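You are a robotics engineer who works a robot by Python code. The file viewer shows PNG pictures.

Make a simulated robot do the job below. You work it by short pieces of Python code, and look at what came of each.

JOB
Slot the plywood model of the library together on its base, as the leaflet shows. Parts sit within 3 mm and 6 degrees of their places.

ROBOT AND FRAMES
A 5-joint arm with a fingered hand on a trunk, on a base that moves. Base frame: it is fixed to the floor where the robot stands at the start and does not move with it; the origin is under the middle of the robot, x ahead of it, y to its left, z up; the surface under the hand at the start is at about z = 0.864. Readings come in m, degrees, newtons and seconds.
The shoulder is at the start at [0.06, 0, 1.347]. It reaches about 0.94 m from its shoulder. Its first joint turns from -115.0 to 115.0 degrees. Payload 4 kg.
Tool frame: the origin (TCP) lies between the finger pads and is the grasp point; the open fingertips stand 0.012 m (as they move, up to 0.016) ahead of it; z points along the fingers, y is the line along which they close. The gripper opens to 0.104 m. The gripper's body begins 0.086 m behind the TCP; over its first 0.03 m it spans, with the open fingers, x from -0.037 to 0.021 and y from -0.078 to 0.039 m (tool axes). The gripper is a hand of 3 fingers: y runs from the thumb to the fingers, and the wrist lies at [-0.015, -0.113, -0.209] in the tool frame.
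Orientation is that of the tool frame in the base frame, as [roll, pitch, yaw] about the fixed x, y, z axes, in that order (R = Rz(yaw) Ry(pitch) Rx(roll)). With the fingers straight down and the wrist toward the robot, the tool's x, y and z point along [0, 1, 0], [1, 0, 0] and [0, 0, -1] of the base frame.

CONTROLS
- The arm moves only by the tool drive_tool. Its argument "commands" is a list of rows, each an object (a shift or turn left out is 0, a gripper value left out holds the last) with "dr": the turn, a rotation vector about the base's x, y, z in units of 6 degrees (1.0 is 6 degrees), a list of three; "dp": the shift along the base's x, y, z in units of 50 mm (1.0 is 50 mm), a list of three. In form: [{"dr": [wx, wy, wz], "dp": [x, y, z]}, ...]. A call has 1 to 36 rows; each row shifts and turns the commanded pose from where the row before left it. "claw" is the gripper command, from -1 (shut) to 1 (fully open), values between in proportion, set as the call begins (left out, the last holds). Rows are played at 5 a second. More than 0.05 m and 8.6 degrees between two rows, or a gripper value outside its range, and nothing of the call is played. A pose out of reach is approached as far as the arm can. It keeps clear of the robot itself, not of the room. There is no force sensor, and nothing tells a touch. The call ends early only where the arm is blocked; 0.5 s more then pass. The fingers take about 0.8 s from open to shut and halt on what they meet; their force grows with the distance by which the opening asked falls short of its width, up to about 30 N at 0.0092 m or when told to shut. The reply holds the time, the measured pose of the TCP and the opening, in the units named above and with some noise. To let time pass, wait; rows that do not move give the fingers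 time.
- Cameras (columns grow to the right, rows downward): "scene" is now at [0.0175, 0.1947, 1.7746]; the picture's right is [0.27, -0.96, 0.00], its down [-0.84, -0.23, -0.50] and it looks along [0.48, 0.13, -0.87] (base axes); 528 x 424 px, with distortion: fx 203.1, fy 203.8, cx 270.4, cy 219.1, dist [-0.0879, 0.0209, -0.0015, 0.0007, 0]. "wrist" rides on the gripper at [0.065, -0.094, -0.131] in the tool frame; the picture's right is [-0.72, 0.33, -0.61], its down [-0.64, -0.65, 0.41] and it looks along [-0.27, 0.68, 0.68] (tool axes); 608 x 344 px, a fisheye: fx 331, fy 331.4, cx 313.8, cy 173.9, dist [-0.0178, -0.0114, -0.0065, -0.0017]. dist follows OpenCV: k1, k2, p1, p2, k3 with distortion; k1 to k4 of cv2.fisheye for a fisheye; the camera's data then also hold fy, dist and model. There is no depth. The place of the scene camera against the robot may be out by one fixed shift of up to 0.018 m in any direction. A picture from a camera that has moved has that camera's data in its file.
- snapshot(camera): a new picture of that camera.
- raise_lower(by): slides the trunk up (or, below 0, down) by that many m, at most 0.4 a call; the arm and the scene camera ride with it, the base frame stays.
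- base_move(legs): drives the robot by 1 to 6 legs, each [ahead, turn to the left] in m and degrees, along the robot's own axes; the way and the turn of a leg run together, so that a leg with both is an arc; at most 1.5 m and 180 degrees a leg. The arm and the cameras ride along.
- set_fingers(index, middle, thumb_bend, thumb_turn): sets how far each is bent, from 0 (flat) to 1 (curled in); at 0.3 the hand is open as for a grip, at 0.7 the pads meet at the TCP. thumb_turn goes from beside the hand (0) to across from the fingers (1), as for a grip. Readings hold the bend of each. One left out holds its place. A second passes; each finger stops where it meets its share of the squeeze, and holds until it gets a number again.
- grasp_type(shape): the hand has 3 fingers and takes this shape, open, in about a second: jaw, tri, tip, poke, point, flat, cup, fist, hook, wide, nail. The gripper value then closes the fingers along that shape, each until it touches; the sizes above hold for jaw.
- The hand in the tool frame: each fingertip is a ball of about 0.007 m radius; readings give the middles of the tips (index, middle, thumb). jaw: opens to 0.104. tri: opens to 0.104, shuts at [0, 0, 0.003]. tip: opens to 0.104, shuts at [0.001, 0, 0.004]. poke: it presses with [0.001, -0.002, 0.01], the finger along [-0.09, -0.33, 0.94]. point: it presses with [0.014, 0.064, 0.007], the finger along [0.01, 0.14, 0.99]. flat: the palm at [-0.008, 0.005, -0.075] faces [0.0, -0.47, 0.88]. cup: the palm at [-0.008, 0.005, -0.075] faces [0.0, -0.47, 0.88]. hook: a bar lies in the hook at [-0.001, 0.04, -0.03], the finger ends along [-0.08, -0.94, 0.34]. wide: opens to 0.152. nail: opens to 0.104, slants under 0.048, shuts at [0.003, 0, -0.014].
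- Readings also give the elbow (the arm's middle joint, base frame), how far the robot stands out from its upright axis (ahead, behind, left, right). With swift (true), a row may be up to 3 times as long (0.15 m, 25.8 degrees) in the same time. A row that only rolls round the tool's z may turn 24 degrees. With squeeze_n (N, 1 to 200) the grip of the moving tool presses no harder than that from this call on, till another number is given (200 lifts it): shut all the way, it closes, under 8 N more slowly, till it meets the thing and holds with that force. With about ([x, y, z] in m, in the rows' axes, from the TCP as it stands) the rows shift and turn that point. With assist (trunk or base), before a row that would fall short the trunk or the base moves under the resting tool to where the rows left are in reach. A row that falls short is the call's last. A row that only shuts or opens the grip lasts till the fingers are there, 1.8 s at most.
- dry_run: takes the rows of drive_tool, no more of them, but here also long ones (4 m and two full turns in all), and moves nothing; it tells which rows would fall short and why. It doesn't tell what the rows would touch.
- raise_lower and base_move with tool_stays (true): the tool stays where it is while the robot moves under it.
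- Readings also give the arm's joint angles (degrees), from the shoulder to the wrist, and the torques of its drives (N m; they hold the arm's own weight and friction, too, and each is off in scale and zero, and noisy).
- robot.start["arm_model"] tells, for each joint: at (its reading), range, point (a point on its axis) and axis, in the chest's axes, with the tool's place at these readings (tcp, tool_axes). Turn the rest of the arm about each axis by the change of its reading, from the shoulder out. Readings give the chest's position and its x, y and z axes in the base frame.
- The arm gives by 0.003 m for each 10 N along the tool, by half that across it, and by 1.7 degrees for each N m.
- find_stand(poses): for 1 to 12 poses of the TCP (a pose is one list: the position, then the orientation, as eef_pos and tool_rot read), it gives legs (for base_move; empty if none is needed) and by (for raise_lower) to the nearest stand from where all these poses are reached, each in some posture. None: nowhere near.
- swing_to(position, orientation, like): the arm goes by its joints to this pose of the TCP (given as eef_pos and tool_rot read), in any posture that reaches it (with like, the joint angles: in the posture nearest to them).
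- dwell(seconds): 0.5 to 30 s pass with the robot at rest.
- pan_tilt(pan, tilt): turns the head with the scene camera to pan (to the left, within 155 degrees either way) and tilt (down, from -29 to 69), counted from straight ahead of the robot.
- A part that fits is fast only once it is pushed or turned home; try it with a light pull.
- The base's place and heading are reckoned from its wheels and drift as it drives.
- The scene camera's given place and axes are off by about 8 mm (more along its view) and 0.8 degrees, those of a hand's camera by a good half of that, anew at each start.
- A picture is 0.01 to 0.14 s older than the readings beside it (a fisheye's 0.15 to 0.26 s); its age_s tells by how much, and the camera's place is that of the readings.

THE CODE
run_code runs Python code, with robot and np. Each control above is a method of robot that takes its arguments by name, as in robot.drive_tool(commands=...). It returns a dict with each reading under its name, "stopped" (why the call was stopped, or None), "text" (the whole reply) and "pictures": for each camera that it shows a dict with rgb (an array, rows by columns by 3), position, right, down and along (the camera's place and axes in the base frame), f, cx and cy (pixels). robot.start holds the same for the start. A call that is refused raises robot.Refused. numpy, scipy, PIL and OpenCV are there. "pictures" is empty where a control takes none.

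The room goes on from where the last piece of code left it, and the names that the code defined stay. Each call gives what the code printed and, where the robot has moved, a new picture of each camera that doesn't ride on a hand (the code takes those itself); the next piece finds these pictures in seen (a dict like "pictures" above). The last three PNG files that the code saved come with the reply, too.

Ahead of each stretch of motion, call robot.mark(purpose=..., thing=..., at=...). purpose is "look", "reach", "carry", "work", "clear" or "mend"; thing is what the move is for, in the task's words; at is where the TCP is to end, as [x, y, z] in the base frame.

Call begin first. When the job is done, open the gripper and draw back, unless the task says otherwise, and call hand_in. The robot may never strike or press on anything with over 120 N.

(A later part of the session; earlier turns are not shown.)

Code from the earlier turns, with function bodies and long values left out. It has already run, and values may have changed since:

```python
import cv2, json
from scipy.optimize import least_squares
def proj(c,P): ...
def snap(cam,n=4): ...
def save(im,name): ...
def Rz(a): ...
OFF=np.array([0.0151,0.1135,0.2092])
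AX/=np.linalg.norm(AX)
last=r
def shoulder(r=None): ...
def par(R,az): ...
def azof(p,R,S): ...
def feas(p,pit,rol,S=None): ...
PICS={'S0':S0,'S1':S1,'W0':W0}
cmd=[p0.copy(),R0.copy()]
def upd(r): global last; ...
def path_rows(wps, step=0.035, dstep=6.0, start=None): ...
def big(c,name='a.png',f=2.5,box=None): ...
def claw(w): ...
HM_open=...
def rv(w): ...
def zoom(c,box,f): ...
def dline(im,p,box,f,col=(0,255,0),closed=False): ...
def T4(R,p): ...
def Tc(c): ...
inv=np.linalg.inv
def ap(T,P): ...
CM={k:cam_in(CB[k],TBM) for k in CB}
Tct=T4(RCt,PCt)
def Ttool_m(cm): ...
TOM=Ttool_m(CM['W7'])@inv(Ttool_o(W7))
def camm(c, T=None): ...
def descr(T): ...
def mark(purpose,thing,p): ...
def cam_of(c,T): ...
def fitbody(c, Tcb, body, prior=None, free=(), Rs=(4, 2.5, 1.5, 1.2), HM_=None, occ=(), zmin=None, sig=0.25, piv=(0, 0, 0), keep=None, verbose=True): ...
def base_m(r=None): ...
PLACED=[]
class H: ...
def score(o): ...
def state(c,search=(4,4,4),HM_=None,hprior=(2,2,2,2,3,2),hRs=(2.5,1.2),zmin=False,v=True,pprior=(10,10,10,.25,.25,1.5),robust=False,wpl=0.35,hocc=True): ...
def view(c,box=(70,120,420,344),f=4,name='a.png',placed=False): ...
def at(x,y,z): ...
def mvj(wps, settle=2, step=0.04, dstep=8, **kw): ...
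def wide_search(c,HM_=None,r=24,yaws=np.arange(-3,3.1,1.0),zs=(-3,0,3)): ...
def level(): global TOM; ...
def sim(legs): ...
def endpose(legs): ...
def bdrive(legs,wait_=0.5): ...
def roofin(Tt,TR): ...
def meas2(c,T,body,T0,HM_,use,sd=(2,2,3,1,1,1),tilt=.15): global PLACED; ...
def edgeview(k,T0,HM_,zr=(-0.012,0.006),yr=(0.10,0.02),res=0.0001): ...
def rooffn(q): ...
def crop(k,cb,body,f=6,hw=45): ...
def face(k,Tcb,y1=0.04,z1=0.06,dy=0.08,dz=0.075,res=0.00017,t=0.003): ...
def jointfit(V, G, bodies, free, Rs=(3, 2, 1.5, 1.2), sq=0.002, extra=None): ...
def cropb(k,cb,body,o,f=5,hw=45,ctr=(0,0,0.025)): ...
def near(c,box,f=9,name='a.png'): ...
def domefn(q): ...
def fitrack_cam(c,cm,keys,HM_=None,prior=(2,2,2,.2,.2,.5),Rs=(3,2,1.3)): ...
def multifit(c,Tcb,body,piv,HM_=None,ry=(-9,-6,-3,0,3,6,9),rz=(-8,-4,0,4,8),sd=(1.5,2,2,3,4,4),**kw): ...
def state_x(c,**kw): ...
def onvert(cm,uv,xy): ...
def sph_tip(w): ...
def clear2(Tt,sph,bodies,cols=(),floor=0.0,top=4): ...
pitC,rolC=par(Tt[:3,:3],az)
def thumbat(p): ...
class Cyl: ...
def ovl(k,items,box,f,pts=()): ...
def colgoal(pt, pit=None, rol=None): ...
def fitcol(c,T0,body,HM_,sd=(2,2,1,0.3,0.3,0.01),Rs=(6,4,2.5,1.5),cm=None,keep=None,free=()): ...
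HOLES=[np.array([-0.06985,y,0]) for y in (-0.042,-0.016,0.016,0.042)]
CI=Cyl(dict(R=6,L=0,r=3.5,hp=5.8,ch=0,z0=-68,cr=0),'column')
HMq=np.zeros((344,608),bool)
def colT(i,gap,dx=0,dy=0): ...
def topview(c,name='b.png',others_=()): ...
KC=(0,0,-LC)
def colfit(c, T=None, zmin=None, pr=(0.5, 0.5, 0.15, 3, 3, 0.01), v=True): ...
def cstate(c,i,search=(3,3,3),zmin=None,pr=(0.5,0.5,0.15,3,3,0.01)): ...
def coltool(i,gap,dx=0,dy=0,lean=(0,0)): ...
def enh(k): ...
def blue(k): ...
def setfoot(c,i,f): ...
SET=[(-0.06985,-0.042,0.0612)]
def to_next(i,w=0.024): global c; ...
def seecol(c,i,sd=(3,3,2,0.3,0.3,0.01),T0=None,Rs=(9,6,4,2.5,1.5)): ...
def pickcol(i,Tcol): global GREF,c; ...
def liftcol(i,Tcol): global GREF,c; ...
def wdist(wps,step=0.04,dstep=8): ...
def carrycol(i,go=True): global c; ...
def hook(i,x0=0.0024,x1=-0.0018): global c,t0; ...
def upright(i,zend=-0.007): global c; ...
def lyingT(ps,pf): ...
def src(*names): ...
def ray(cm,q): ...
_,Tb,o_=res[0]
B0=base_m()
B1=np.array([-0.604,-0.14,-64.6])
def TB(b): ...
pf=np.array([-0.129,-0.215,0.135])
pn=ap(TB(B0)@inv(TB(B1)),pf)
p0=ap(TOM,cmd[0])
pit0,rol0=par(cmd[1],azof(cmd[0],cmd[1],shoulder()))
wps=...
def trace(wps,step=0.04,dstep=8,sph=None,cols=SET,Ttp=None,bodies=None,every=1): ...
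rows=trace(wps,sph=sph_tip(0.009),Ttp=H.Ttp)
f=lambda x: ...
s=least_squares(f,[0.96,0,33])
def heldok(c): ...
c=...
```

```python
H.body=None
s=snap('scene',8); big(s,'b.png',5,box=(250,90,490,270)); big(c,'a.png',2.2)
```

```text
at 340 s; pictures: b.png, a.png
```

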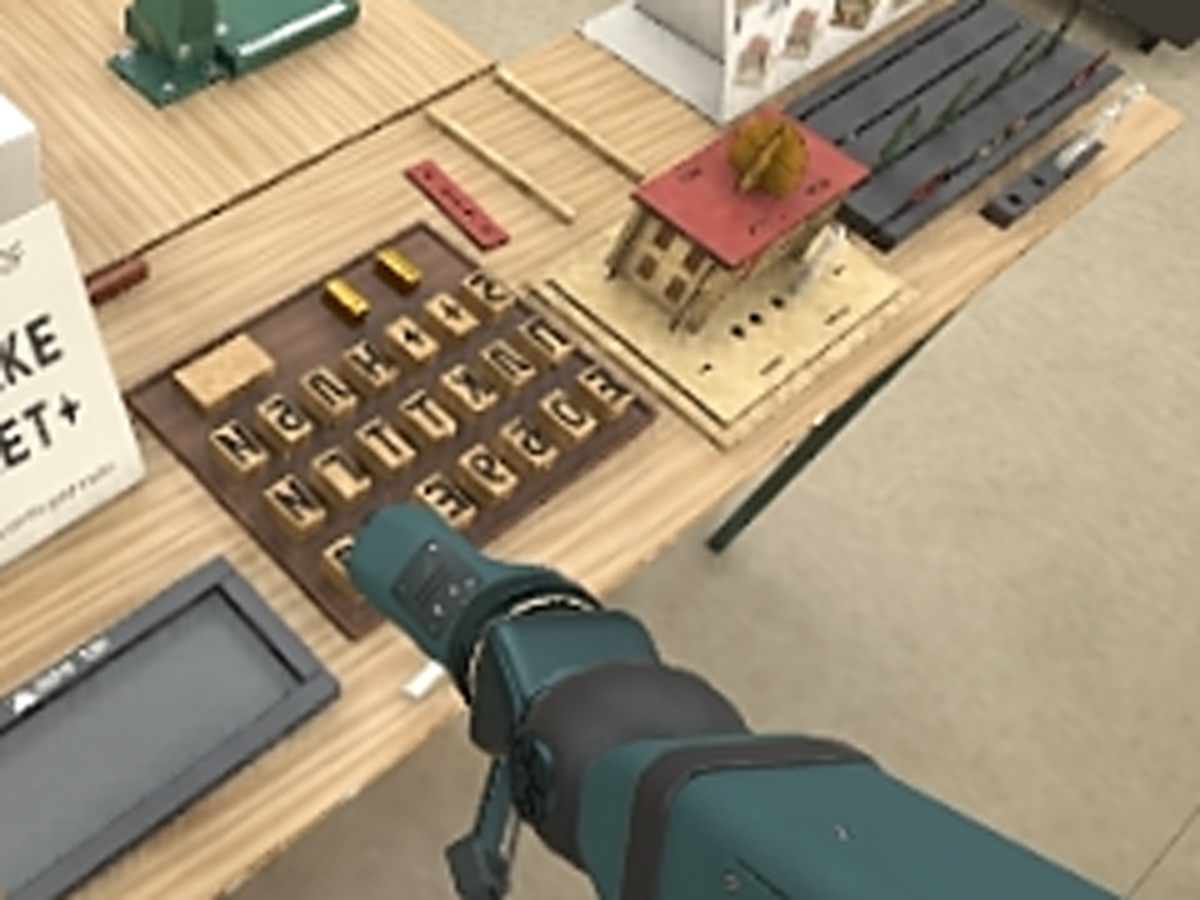

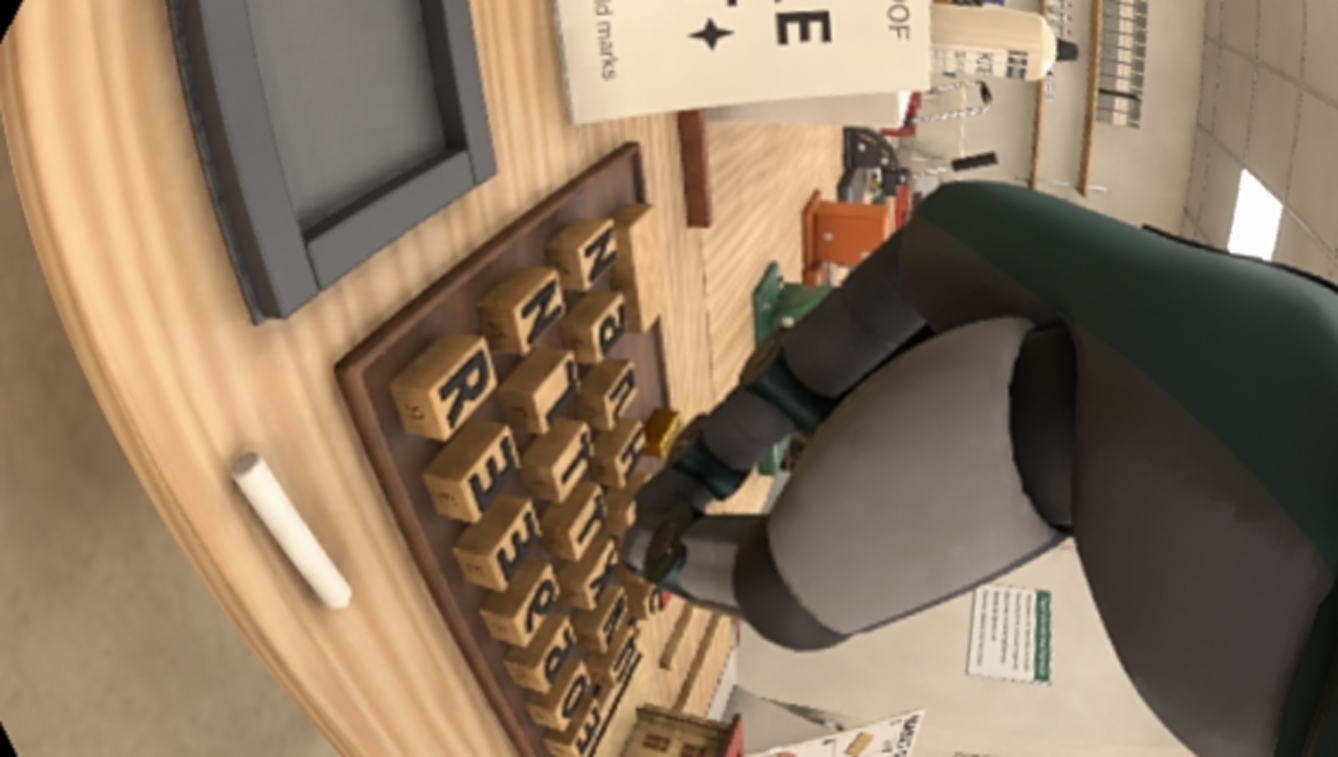

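```python
cW=c
def free_colfit(cc,T0):
    best=None
    for a in (-8,-4,0,4,8):
      for b in (-6,0,6):
        R=T0[:3,:3]@rv(np.radians([b,a,0])); g=np.array([0,-0.0005,0.004]); Tb=inv(T4(R,g-R@np.array(CI.piv)))@Tct
        try:
            for Rs in ((6,3,2,1.3),(2,1.3)): Tb,o,cov=fitbody(cc,Tb,CI,prior=(2,2,2,4,4,0.01),Rs=Rs,HM_=HMq,piv=CI.piv,verbose=False)
        except Exception: continue
        if best is None or score(o)>best[0]: best=(score(o),Tb,o)
    return best
T0=Tct@inv(Tb); ims=[]
for k in ['W131','W132','W133','W136','W137','W138','W144','W145','W146','W147','W155']:
    sc,Tb_,o=free_colfit(PICS[k],T0); T=Tct@inv(Tb_); ax=T[:3,2]; g=ap(T,CI.piv); e=np.cross(ax,[0,1,0]); e/=np.linalg.norm(e); 
    # axis point nearest to nominal tips mid
    m=np.array([0.0008,0,0.0038]); gp=g+ax*((m-g)@ax); q=proj(cam_of(PICS[k],Tct),np.array([gp]))[0]
    print(k,'t',PICS[k]['r']['time'],round(sc,1),'axis pt',(gp*1e3).round(1),'ecc %.1f'%(((gp-m)@e)*1e3),'pix',q.round(1),'foot',(ap(T,KC)*1e3).round(1))
    ims.append(ovl(k,[(CI,Tb_,(0,255,0))],(185,195,345,275),2.5))
ims.append(np.zeros_like(ims[0])); save(np.vstack([np.hstack(ims[i*3:i*3+3]) for i in range(4)]),'a.png')
```

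```text
W131 t 282.3 80.6 axis pt [1.7 1.  3.1] ecc 1.2 pix [304.7 232.3] foot [44.  -4.  49.8]
W132 t 285.0 65.7 axis pt [1.5 1.3 3.3] ecc 0.9 pix [304.9 232.2] foot [43.8 -4.4 49.5]
W133 t 286.1 75.4 axis pt [1.9 0.7 2.9] ecc 1.5 pix [304.4 232.5] foot [44.6 -6.8 48.8]
W136 t 289.5 67.7 axis pt [2.9 0.3 2. ] ecc 2.8 pix [303.8 231.5] foot [44.9 -1.8 49.2]
W137 t 291.3 69.5 axis pt [2.9 0.4 1.9] ecc 2.8 pix [304.  231.4] foot [45.9 -2.3 48.2]
W138 t 292.8 63.0 axis pt [ 3.5 -0.5  1.5] ecc 3.5 pix [302.9 231.7] foot [43.7 -1.1 49.4]
W144 t 305.4 81.7 axis pt [1.3 1.6 3.5] ecc 0.6 pix [305.2 232.3] foot [44.1 -2.8 49.4]
W145 t 307.2 81.0 axis pt [1.5 1.4 3.2] ecc 0.9 pix [305. 232.] foot [44.4 -3.2 49. ]
W146 t 309.9 61.1 axis pt [1.8 0.9 2.9] ecc 1.3 pix [304.7 232.5] foot [43.7  0.7 49.5]
W147 t 312.0 49.4 axis pt [1.8 1.  3. ] ecc 1.2 pix [304.7 232.3] foot [41.6  0.8 51.2]
W155 t 334.7 62.0 axis pt [-3.  -2.4  6.8] ecc -4.8 pix [304.9 244.8] foot [38.6 -6.1 56.5]
at 340 s; pictures: a.png
```

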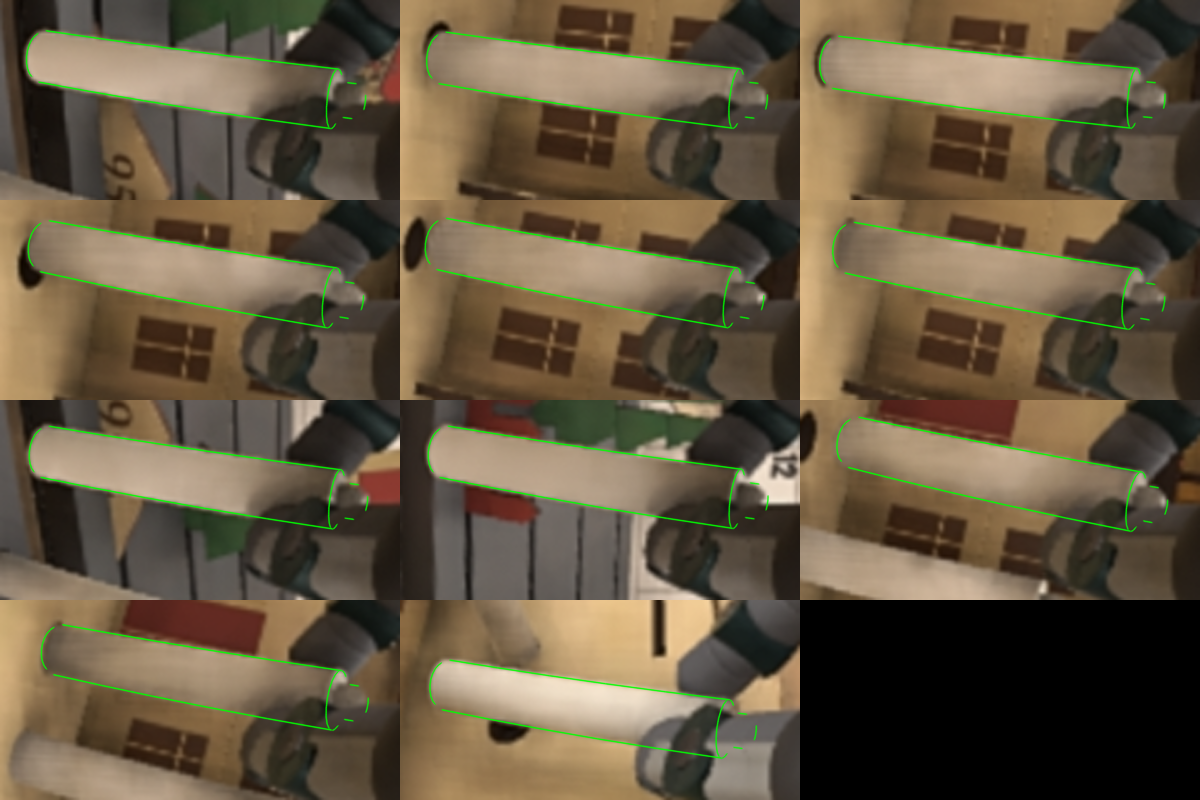

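```python
ims=[]
for k in ['W153','W154','W155']:
    sc,Tb_,o=free_colfit(PICS[k],T0); 
    best=None
    for dy in (0,-0.002,-0.004,-0.006):
        Tb1=inv(at(0,dy,0)@T0@at(0,0,0))@Tct
        for dy2 in (0,0.003):
            Tb1=inv(at(0.001,dy+dy2+0.002,-0.001)@T0)@Tct
            for Rs in ((5,3,2,1.3),(2,1.3)): Tb1,o1,cov=fitbody(PICS[k],Tb1,CI,prior=(2,2,2,4,4,0.01),Rs=Rs,HM_=HMq,piv=CI.piv,verbose=False)
            if score(o1)>sc: sc,Tb_,o=score(o1),Tb1,o1
    T=Tct@inv(Tb_); ax=T[:3,2]; g=ap(T,CI.piv); e=np.cross(ax,[0,1,0]); e/=np.linalg.norm(e); m=np.array([0.0008,0,0.0038]); gp=g+ax*((m-g)@ax)
    print(k,round(sc,1),'axis pt',(gp*1e3).round(1),'ecc %.1f'%(((gp-m)@e)*1e3),'foot',(ap(T,KC)*1e3).round(1))
    ims.append(ovl(k,[(CI,Tb_,(0,255,0))],(185,195,365,285),4))
save(np.vstack(ims),'a.png')
cm=camm(cW); cm={**cm,'position':np.array(cm['position']),'along':np.array(cm['along'])}
def onz(cm,q,z): d=ray(cm,np.array(q,float)); return cm['position']+d*(z-cm['position'][2])/d[2]
print('foot',onz(cm,(247/2.2,464/2.2),-0.0035),'top',onz(cm,(340/2.2,598/2.2),-0.0035))
for q in [(130,435),(200,560),(335,750),(30,190)]: print('edge',onz(cm,np.array(q)/2.2,-0.0095).round(4))
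for q in [(338,375),(545,755)]: print('tray',onz(cm,np.array(q)/2.2,-0.003).round(4))
for q in [(255,322),(170,0)]: print('frame',onz(cm,np.array(q)/2.2,-0.0095).round(4))
save(zoom(cW,(70,170,200,310),7),'b.png')
```

```text
W153 73.9 axis pt [-5.4  5.4  8.5] ecc -7.8 foot [38.1  6.8 63.4]
W154 69.4 axis pt [-4.8 -1.   8.3] ecc -7.2 foot [39.4 -1.  63.4]
W155 62.0 axis pt [-3.  -2.4  6.8] ecc -4.8 foot [38.6 -6.1 56.5]
foot [-0.1365  0.4979 -0.0035] top [-0.1305  0.4269 -0.0035]
edge [-0.1659  0.53   -0.0095]
edge [-0.1673  0.4813 -0.0095]
edge [-0.1723  0.369  -0.0095]
edge [-0.166   0.606  -0.0095]
tray [-0.0881  0.4995 -0.003 ]
tray [-0.0739  0.1991 -0.003 ]
frame [-0.1083  0.5323 -0.0095]
frame [-0.1068  0.6391 -0.0095]
at 340 s; pictures: a.png, b.png
```

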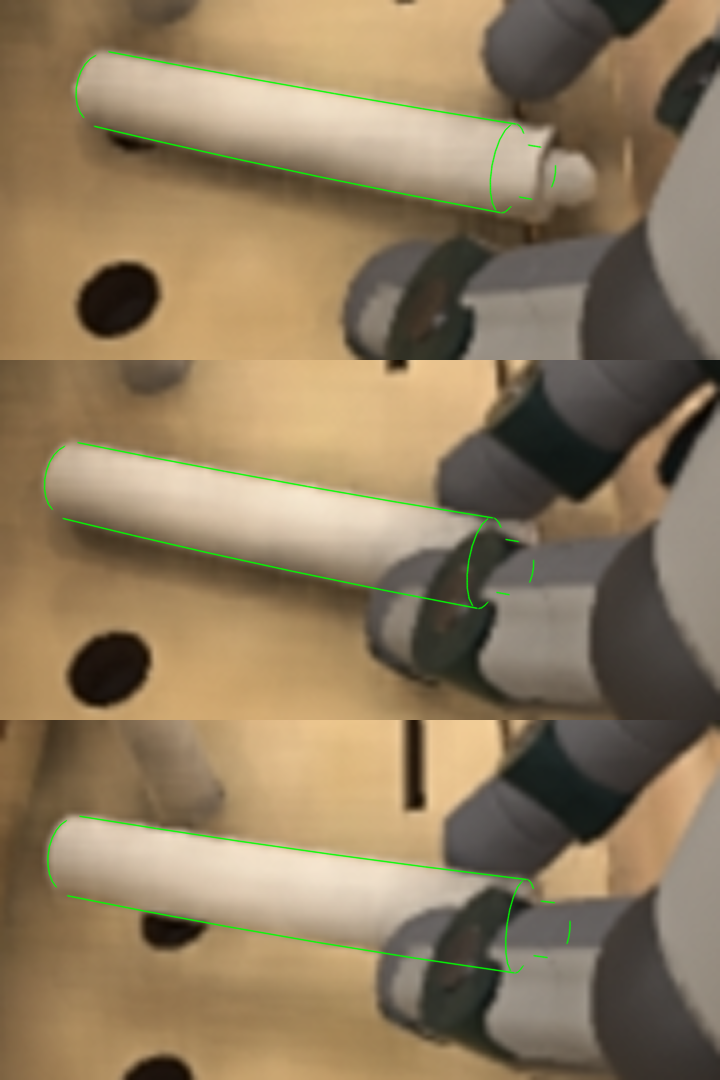

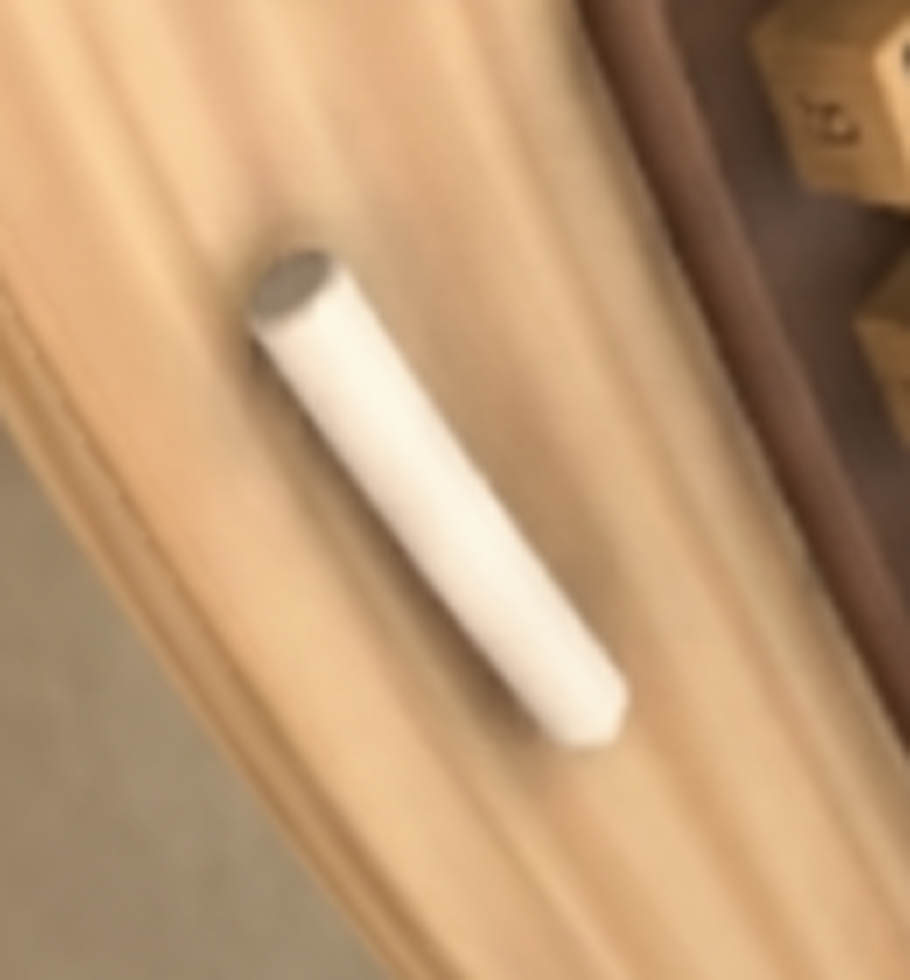

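```python
def tipov(k,box=(255,180,365,290),f=4,r=0.007):
    p=PICS[k]; im=zoom(p,box,f); ct=cam_of(p,Tct)
    for t,col in zip(p['r']['fingertips'],[(255,0,0),(0,255,0),(0,255,255)]):
        t=np.array(t); d=t-np.array(ct['position']); d/=np.linalg.norm(d); u=np.cross(d,[1,0,0]); u/=np.linalg.norm(u); v=np.cross(d,u)
        a=np.linspace(0,2*np.pi,40)[:,None]; dline(im,proj(ct,t+r*(np.cos(a)*u+np.sin(a)*v)),np.array(box),f,col)
    cv2.putText(im,k,(5,20),0,0.6,(255,255,0),1); return im
ks=['W129','W131','W138','W153','W154','W155']
save(np.vstack([np.hstack([tipov(k) for k in ks[:3]]),np.hstack([tipov(k) for k in ks[3:]])]),'a.png')
print(Tct.round(4)); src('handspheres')
```

```text
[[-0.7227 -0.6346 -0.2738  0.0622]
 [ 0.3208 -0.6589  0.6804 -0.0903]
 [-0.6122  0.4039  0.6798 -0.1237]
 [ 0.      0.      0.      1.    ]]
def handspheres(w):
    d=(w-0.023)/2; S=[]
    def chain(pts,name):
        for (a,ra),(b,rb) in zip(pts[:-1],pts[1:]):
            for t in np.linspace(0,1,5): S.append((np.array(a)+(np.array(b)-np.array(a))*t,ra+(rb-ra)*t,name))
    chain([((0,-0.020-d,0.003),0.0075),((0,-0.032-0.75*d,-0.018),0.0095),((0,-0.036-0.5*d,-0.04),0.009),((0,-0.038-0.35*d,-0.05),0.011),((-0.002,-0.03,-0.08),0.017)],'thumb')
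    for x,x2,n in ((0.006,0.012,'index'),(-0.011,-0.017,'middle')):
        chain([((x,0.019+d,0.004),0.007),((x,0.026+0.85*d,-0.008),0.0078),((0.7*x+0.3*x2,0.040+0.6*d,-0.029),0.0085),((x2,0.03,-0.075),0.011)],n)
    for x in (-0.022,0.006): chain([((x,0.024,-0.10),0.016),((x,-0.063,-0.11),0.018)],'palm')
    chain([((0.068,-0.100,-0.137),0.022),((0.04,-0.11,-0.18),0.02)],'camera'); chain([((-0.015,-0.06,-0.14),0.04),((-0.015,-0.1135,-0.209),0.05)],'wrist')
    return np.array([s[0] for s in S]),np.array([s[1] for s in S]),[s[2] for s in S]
at 340 s; pictures: a.png
```

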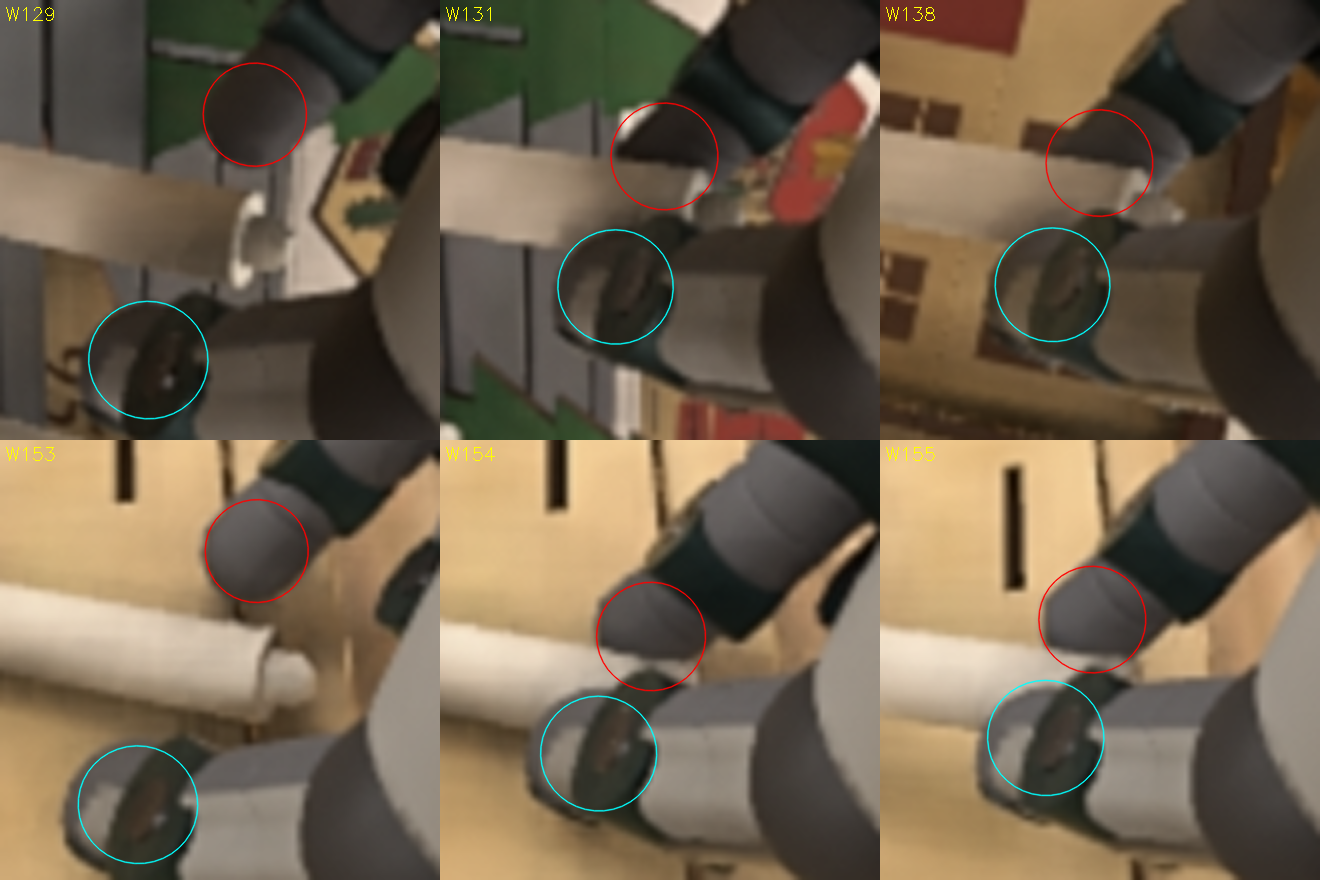

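```python
am=robot.start['arm_model']
try:
    for j in am['joints']: print(j['at'],j['range'])
except Exception as e: print(am)
print(last['stands out'],last['trunk travel left (down, up)'])
s=snap('scene',6); cs=camm(s) if False else None
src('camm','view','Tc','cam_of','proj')
```

```text
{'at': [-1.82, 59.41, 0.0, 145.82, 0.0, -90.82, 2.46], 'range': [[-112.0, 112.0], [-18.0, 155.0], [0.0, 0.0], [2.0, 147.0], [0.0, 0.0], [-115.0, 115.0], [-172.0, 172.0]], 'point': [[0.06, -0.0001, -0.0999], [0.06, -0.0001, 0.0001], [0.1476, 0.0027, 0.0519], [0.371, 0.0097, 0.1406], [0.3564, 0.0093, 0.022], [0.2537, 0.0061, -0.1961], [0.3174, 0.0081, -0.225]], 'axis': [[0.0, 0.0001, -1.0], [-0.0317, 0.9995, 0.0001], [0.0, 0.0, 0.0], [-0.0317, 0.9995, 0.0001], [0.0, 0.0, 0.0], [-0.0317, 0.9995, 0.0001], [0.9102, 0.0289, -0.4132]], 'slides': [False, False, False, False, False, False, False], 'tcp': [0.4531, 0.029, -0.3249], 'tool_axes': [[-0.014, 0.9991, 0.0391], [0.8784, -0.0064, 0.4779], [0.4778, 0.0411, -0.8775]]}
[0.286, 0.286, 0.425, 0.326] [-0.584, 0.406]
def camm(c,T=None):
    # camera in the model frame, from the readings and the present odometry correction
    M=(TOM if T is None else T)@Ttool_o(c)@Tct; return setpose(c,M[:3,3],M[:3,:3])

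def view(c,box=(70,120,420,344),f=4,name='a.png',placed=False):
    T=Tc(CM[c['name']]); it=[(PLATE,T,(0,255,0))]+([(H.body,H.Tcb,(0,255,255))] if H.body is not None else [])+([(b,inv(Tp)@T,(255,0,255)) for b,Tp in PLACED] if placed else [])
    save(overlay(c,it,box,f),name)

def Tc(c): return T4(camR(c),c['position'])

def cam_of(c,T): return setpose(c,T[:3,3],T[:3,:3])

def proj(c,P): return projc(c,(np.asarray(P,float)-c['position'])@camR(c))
at 340 s; pictures: none, as the robot has not moved
```

```python
def floormap(s,z,xr=(-1.4,0.2),yr=(-0.8,1.2),res=0.002):
    X,Y=np.meshgrid(np.arange(xr[1],xr[0],-res),np.arange(yr[1],yr[0],-res),indexing='ij'); P=ap(inv(TOM),np.c_[X.ravel(),Y.ravel(),np.full(X.size,z)])
    q=proj({**s,'position':np.array(s['position'])},P).astype(np.float32); ok=((P-s['position'])@s['along'])/np.linalg.norm(P-s['position'],axis=1)>0.45; q[~ok]=-1
    im=cv2.remap(s['rgb'],q[:,0].reshape(X.shape),q[:,1].reshape(X.shape),cv2.INTER_LINEAR); px=lambda x,y:(int((yr[1]-y)/res),int((xr[1]-x)/res)); return im,px
zf=ap(TOM,[0,0,0])[2]; im,px=floormap(s,zf); print(zf)
for x in np.arange(-1.2,0.1,0.2): cv2.line(im,px(x,1.2),px(x,-0.8),(255,255,255),1); cv2.putText(im,'%.1f'%x,px(x,1.19),0,0.5,(255,255,0),1)
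for y in np.arange(-0.6,1.1,0.2): cv2.putText(im,'%.1f'%y,px(-1.38,y),0,0.5,(255,255,0),1)
cv2.circle(im,px(-0.6236,0.026),int(0.286/0.002),(255,0,0),1); cv2.circle(im,px(-0.604,-0.14),int(0.286/0.002),(0,255,0),1); cv2.circle(im,px(*base_m()[:2]),int(0.286/0.002),(0,0,255),1)
save(im,'a.png')
```

```text
-0.8726029296871451
at 340 s; pictures: a.png
```

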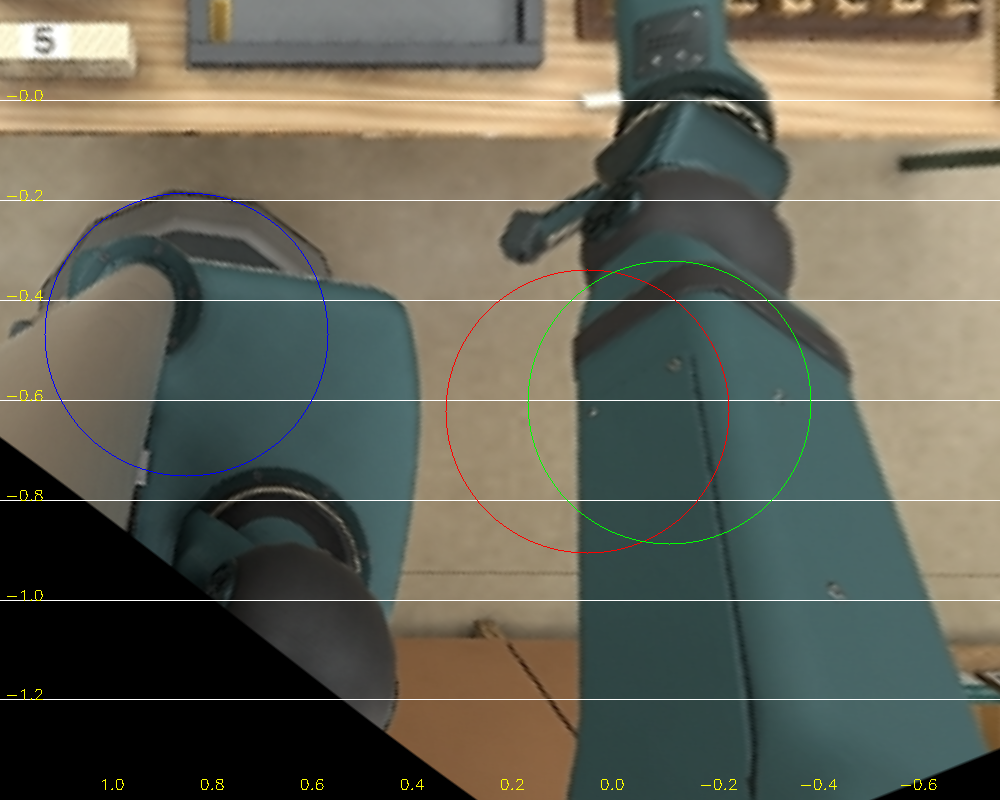

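```python
FOOT=np.array([-0.1365,0.4979,-0.0035]); TOP=np.array([-0.1305,0.4269,-0.0035])
def colT(foot,top):
    z=(top-foot)/np.linalg.norm(top-foot); x=np.array([0,0,1.0]); x=x-z*(x@z); x/=np.linalg.norm(x); return T4(np.c_[x,np.cross(z,x),z],foot+z*0.0703)
TL=colT(FOOT,TOP); cm=camm(cW)
Tb,o,cov=fitbody(cW,inv(TL)@Tc(cm),CI,prior=(0.2,3,3,4,0.05,0.01),Rs=(5,3,2,1.3),HM_=HMq,piv=(0,0,-0.035)); TL=Tc(cm)@inv(Tb)
print(ap(TL,KC),TL[:3,3],np.degrees(np.arctan2(-TL[1,2],-TL[0,2])))
save(ovl(cW['name'],[(CI,Tb,(0,255,0))],(70,170,200,310),6,[o]),'a.png')
B1=np.array([-0.6236,0.026,-50.0])
f=lambda x:(endpose([(x[0],x[1]),(0,x[2])])-B1)*[100,100,1]
s=least_squares(f,[0.8,0,50]); print(s.x); legs=[(s.x[0],s.x[1]),(0,s.x[2]*1.038)]; sim(legs)
mark('mend','column 2',ap(TL,[0,0,-0.012]))
r=upd(robot.grasp_type(shape='nail')); print(r['fingertips'],r['opening'])
c=bdrive(legs); big(c,'b.png',2.2)
```

```text
fit column n 94 mad 0.32 e [-0.2   0.3  -1.27  0.29 -0.01 -0.  ] sd [0.19 0.09 0.19 0.14 0.05 0.01] 
[-0.1371  0.4991 -0.0037] [-0.1308  0.4291 -0.0037] 95.11571845052522
[ 0.8166 -4.4554 53.0758]
  end -0.624 0.026 -48.0 leg distance min 0.791 end 0.791 xmin -0.624
[[-0.0001, 0.056, 0.0032], [-0.0091, -0.0039, -0.0464], [0.0005, -0.0567, 0.0024]] 0.0955
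W158 t 348.9   base [ -0.47     0.8279 -98.6176] -> [ -0.6274   0.0384 -48.4377]
at 353 s; pictures: scene, a.png, b.png
```

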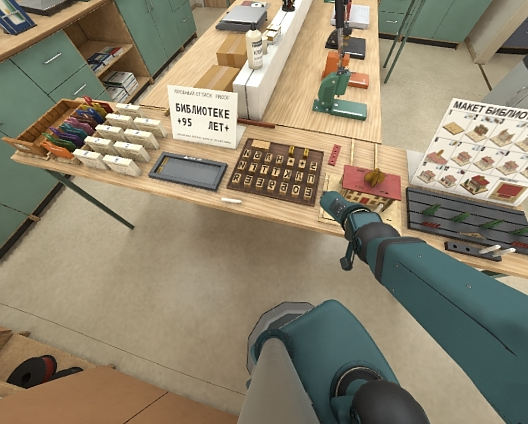

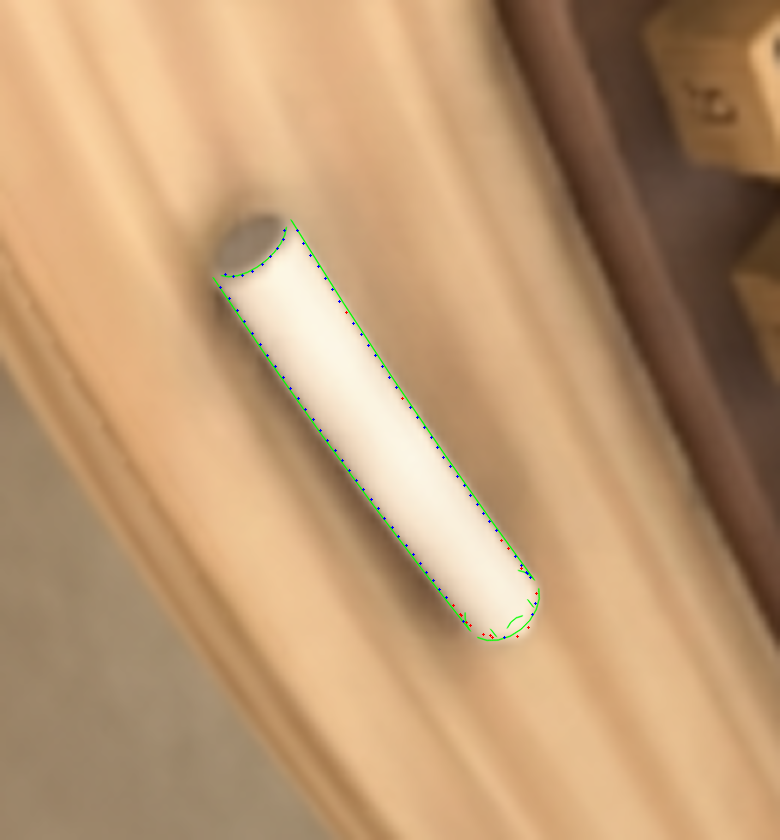

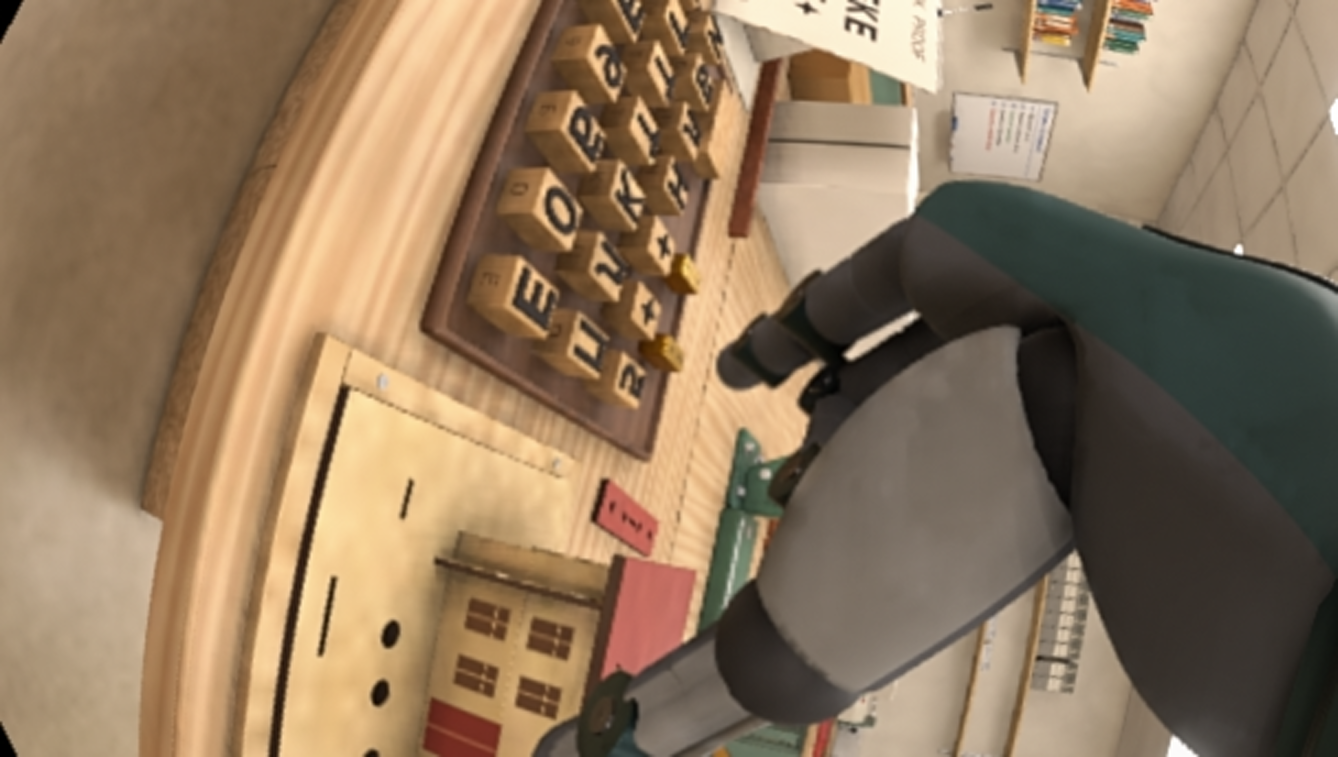

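```python
H.body=None
wide_search(c,HM_=HM_open,r=30); cm=state(c,search=(3,3,3),HM_=HM_open); view(c,(40,100,440,344),3,placed=True); level()
S=ap(TOM,shoulder()); print('shoulder',S,base_m())
g=ap(TL,[0,0,-0.011]); print(g)
def pose_for(pt,tp,a,tilt=0):
    # tool pose with tool point tp at pt, pinch axis level, turned by a
    Ti=inv(TOM); So=shoulder(); ko=ap(Ti,pt)
    def pose(x):
        p=ko.copy()
        for _ in range(6): R=feas(p,x[0],x[1],So); p=ko-R@tp
        return p,feas(p,x[0],x[1],So)
    def f(x):
        R=pose(x)[1]; return [np.degrees(np.arcsin(R[2,1]))-tilt,np.degrees(np.arctan2(R[2,0],-R[2,2]))-a]
    s=least_squares(f,[abs(a)*0.4,a*1.3]); p,R=pose(s.x); return ap(TOM,p),s.x[0],s.x[1],TOM@T4(R,p)
for a in (20,25,30,35): w=pose_for(g,np.array([0.003,0,-0.009]),a); print(a,descr(w[3]),w[1],w[2],np.degrees(np.arctan2(g[1]-S[1],g[0]-S[0])))
```

```text
wide 300 307 -1.0 [ -1.5 -13.5  -3. ]
  base [ -0.6274   0.0384 -48.4377] -> [ -0.6232   0.0426 -47.7389]
  scene plate:109/0.12 front wall:189/0.14 back wall:18/0.19 side wall L:109/0.55 roof:63/0.20 e [-0.29 -0.12  0.14 -0.14  0.08 -0.14] sd [0.39 0.19 0.26 0.12 0.14 0.15]
  tool p [-150.21  108.86  135.82] yaw 58.60 pit 0.70 a -41.98  vis-read [-0.2 -0.6 -0.1]
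shoulder [-0.5825 -0.003   0.1988] (np.float64(-0.6229836432223919), np.float64(0.04131134801223857), np.float64(-47.60111457044397))
[-0.1318  0.4401 -0.0037]
20 p [-131.87  440.31  -13.19] yaw 17.29 pit -0.00 a 20.00 4.368488299542976 31.164048423756892 44.50747230908971
25 p [-132.02  441.12  -13.13] yaw 12.27 pit -0.00 a 25.00 6.629742300577045 37.768726802860364 44.50747230908971
30 p [-132.05  441.94  -13.  ] yaw 7.89 pit 0.00 a 30.00 9.23957483828096 43.810321798226326 44.50747230908971
35 p [-131.98  442.76  -12.8 ] yaw 4.11 pit -0.00 a 35.00 12.14010666542481 49.3204777913911 44.50747230908971
at 353 s; pictures: a.png
```

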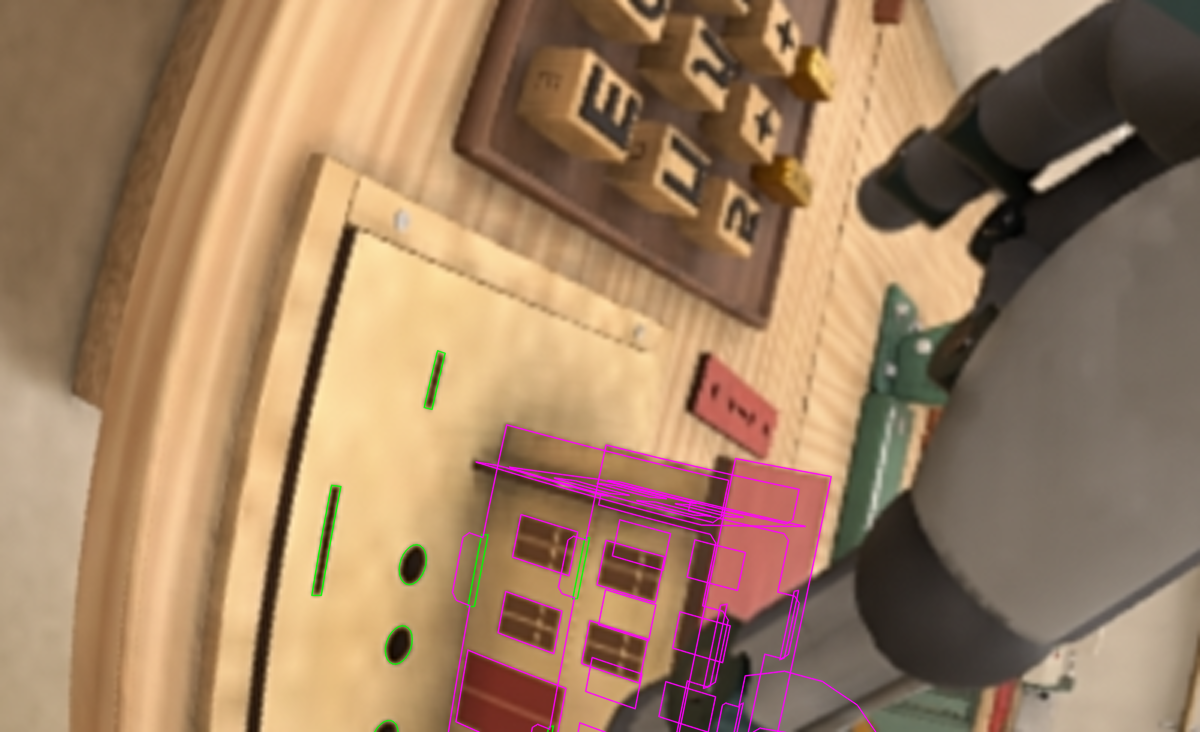

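```python
w=pose_for(g+[0,0,0.026],np.array([0.003,0,-0.007]),26); pitN,rolN=w[1],w[2]
wps=[(np.array([-0.145,0.30,0.095]),9,5,0.048),(w[0]+[-0.002,-0.025,0.022],pitN,rolN-4,0.036),(w[0],pitN,rolN,0.018)]
rows=trace(wps,every=3); print(robot.dry_run(commands=rows)['text'][:200])
mark('mend','column 2',pose_for(g,np.array([0.003,0,-0.007]),26)[0])
c=mvj(wps,settle=4,claw=claw(0.024)); print(last['fingertips'],last['bend']); big(c,'b.png',2.2); save(tipov(c['name'],box=(215,150,395,310),f=6),'a.png')
```

```text
0 p [-149.46  136.16  129.99] yaw 55.83 pit 3.67 a -35.80 wd 0.306  
3 p [-147.23  218.08  112.49] yaw 43.78 pit 9.90 a -16.12 wd 0.348  
6 p [-145.  300.   95.] yaw 28.71 pit 8.87 a 3.64 wd 0.395  
9 p [-136.65  386.57   51.27] yaw 16.56 pit 3.94 a 18.97 wd 0.445  
12 p [-131.86  440.43   14.69] yaw 11.27 pit -0.00 a 26.00 wd 0.480  
every row is in reach
fingertips at the last pose, as now bent (base frame): [[-0.006, 0.632, 0.885], [-0.021, 0.566, 0.926], [-0.079, 0.542, 0.887]]
W159 t 358.9   open 0.0254 J [-88.9, 36.2, 105.4, -5.9, 38.7]
[[0.0012, 0.0205, -0.0136], [-0.0088, -0.0042, -0.0487], [0.0022, -0.0196, -0.0151]] [0.71, 0.93, 0.5, 1.0]
at 359 s; pictures: scene, b.png, a.png
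```

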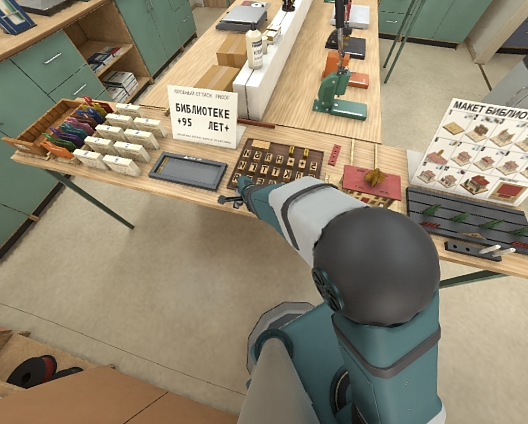

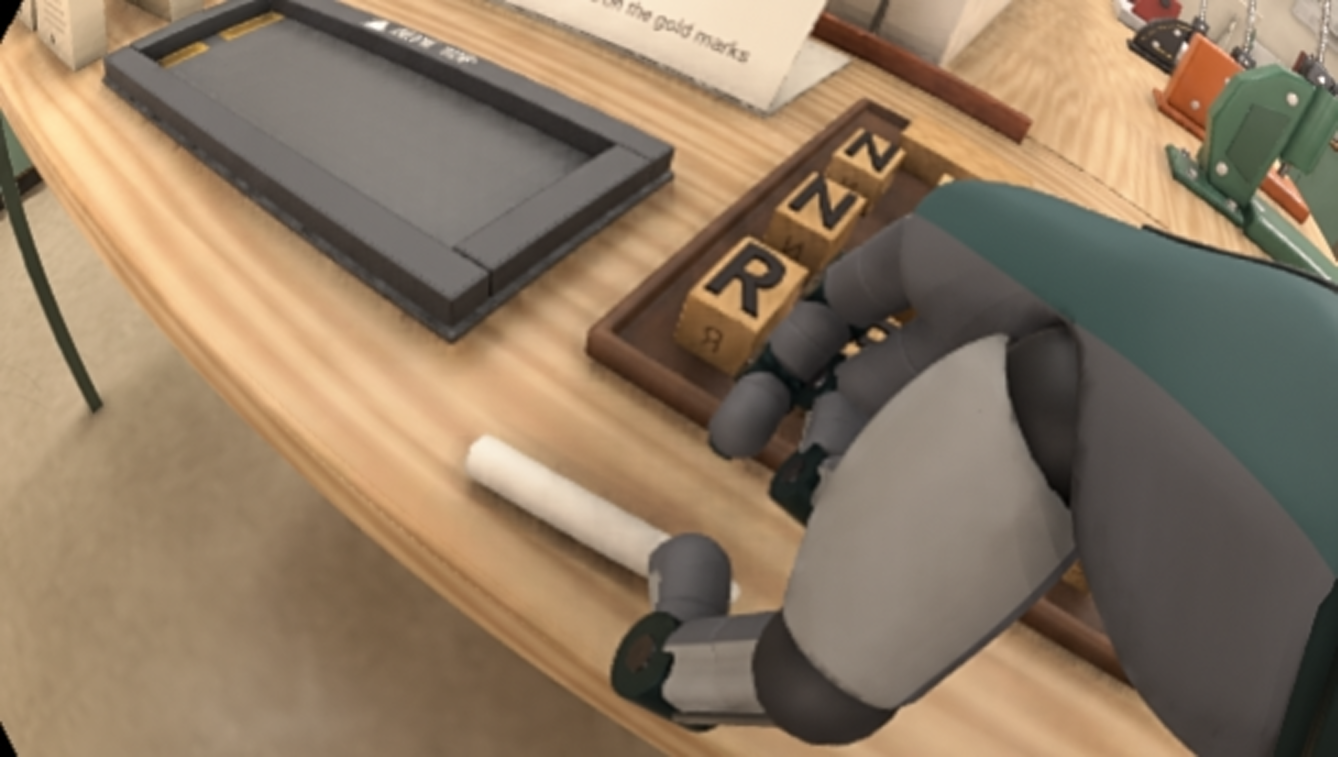

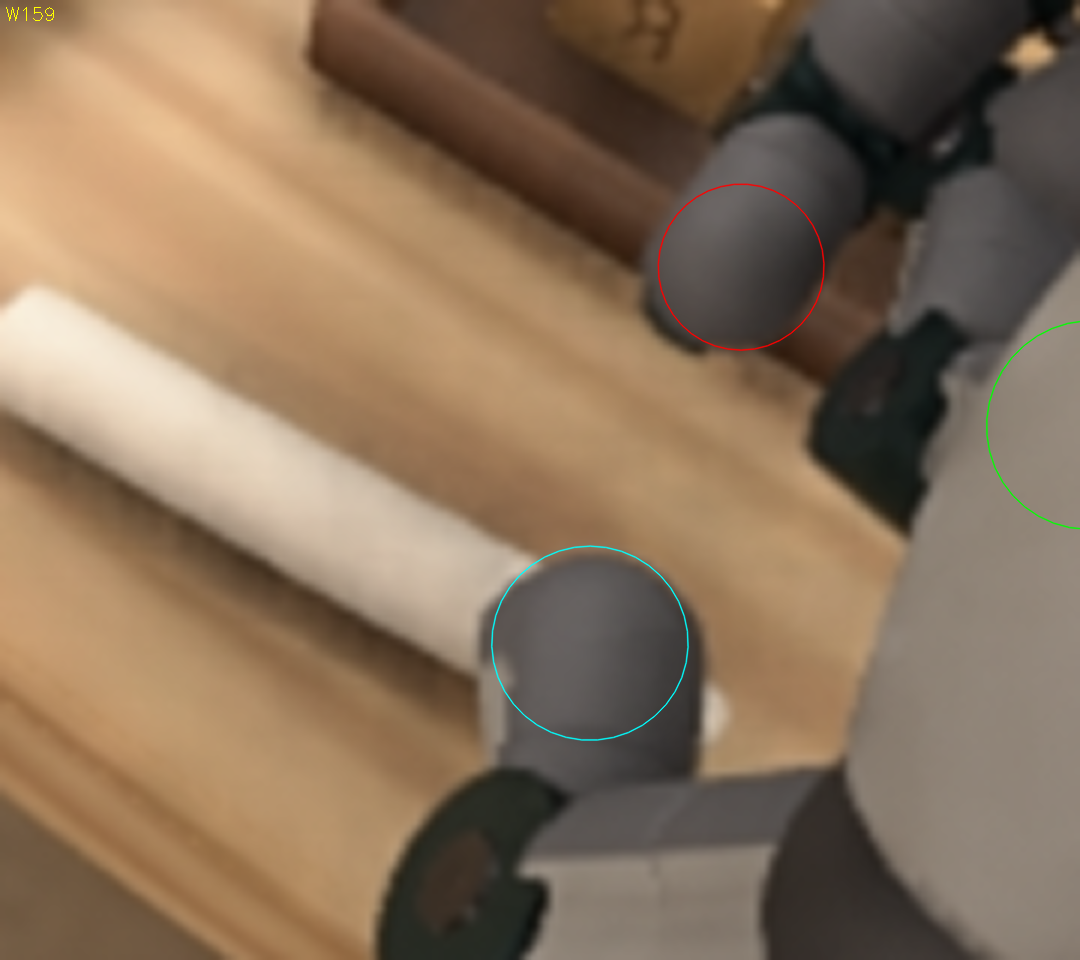

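```python
ct=cam_of(c,Tct); ct={**ct,'position':np.array(ct['position']),'along':np.array(ct['along'])}
def onx(q,x): d=ray(ct,np.array(q,float)); return ct['position']+d*(x-ct['position'][0])/d[0]
for n,q,x in [('thumb IP',(298,303),0.003),('thumb MP',(365,305),0.003),('index DIP',(357,172),0.004),('index PIP',(380,138),0.007)]: print(n,(onx(q,x)*1e3).round(1))
HMn=np.zeros((344,608),np.uint8)
cv2.fillPoly(HMn,[(np.array([(700,440),(735,375),(790,290),(830,255),(905,205),(940,170),(1338,170),(1338,757),(900,757),(690,745),(620,705),(600,660),(640,600),(640,550),(670,525),(720,528),(745,560),(770,520),(760,480),(725,470)])/2.2).astype(np.int32)],1); HMn=HMn>0
cm=camm(c); CM[c['name']]=cm; best=None
for dx in (-0.004,-0.002,0,0.002,0.004):
  for dy in (-0.004,0,0.004):
    Tb,o,cov=fitbody(c,inv(at(dx,dy,0)@TL)@Tc(cm),CI,prior=(0.3,3,3,4,0.05,0.01),Rs=(5,3,2,1.3),HM_=HMn,piv=(0,0,-0.035),verbose=False)
    if best is None or score(o)>best[0]: best=(score(o),Tb,o)
sc,Tb,o=best; TL2=Tc(cm)@inv(Tb); print(sc,len(o['r']),ap(TL2,KC),TL2[:3,3],np.degrees(np.arctan2(-TL2[1,2],-TL2[0,2])))
Tt=Ttool_m(cm); print(descr(Tt)); tips=np.array(last['fingertips'])[[0,2]]; print((ap(inv(TL2)@Tt,tips)*1e3).round(1))
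save(ovl(c['name'],[(CI,Tb,(0,255,0))],(200,180,350,290),7,[o]),'a.png')
```

```text
thumb IP [  3.  -43.7 -19.6]
thumb MP [  3.  -49.6 -56.6]
index DIP [  4.   25.5 -28.5]
index PIP [  7.   38.4 -43.4]
45.211525836491575 98 [-0.1375  0.4935 -0.0045] [-0.1303  0.4236 -0.0045] 95.83610102270276
p [-129.54  439.84   13.01] yaw 11.43 pit 0.35 a 25.83
[[ 30.4 -23.2 -13.3]
 [ 31.9  16.7  -9.6]]
at 359 s; pictures: a.png
```

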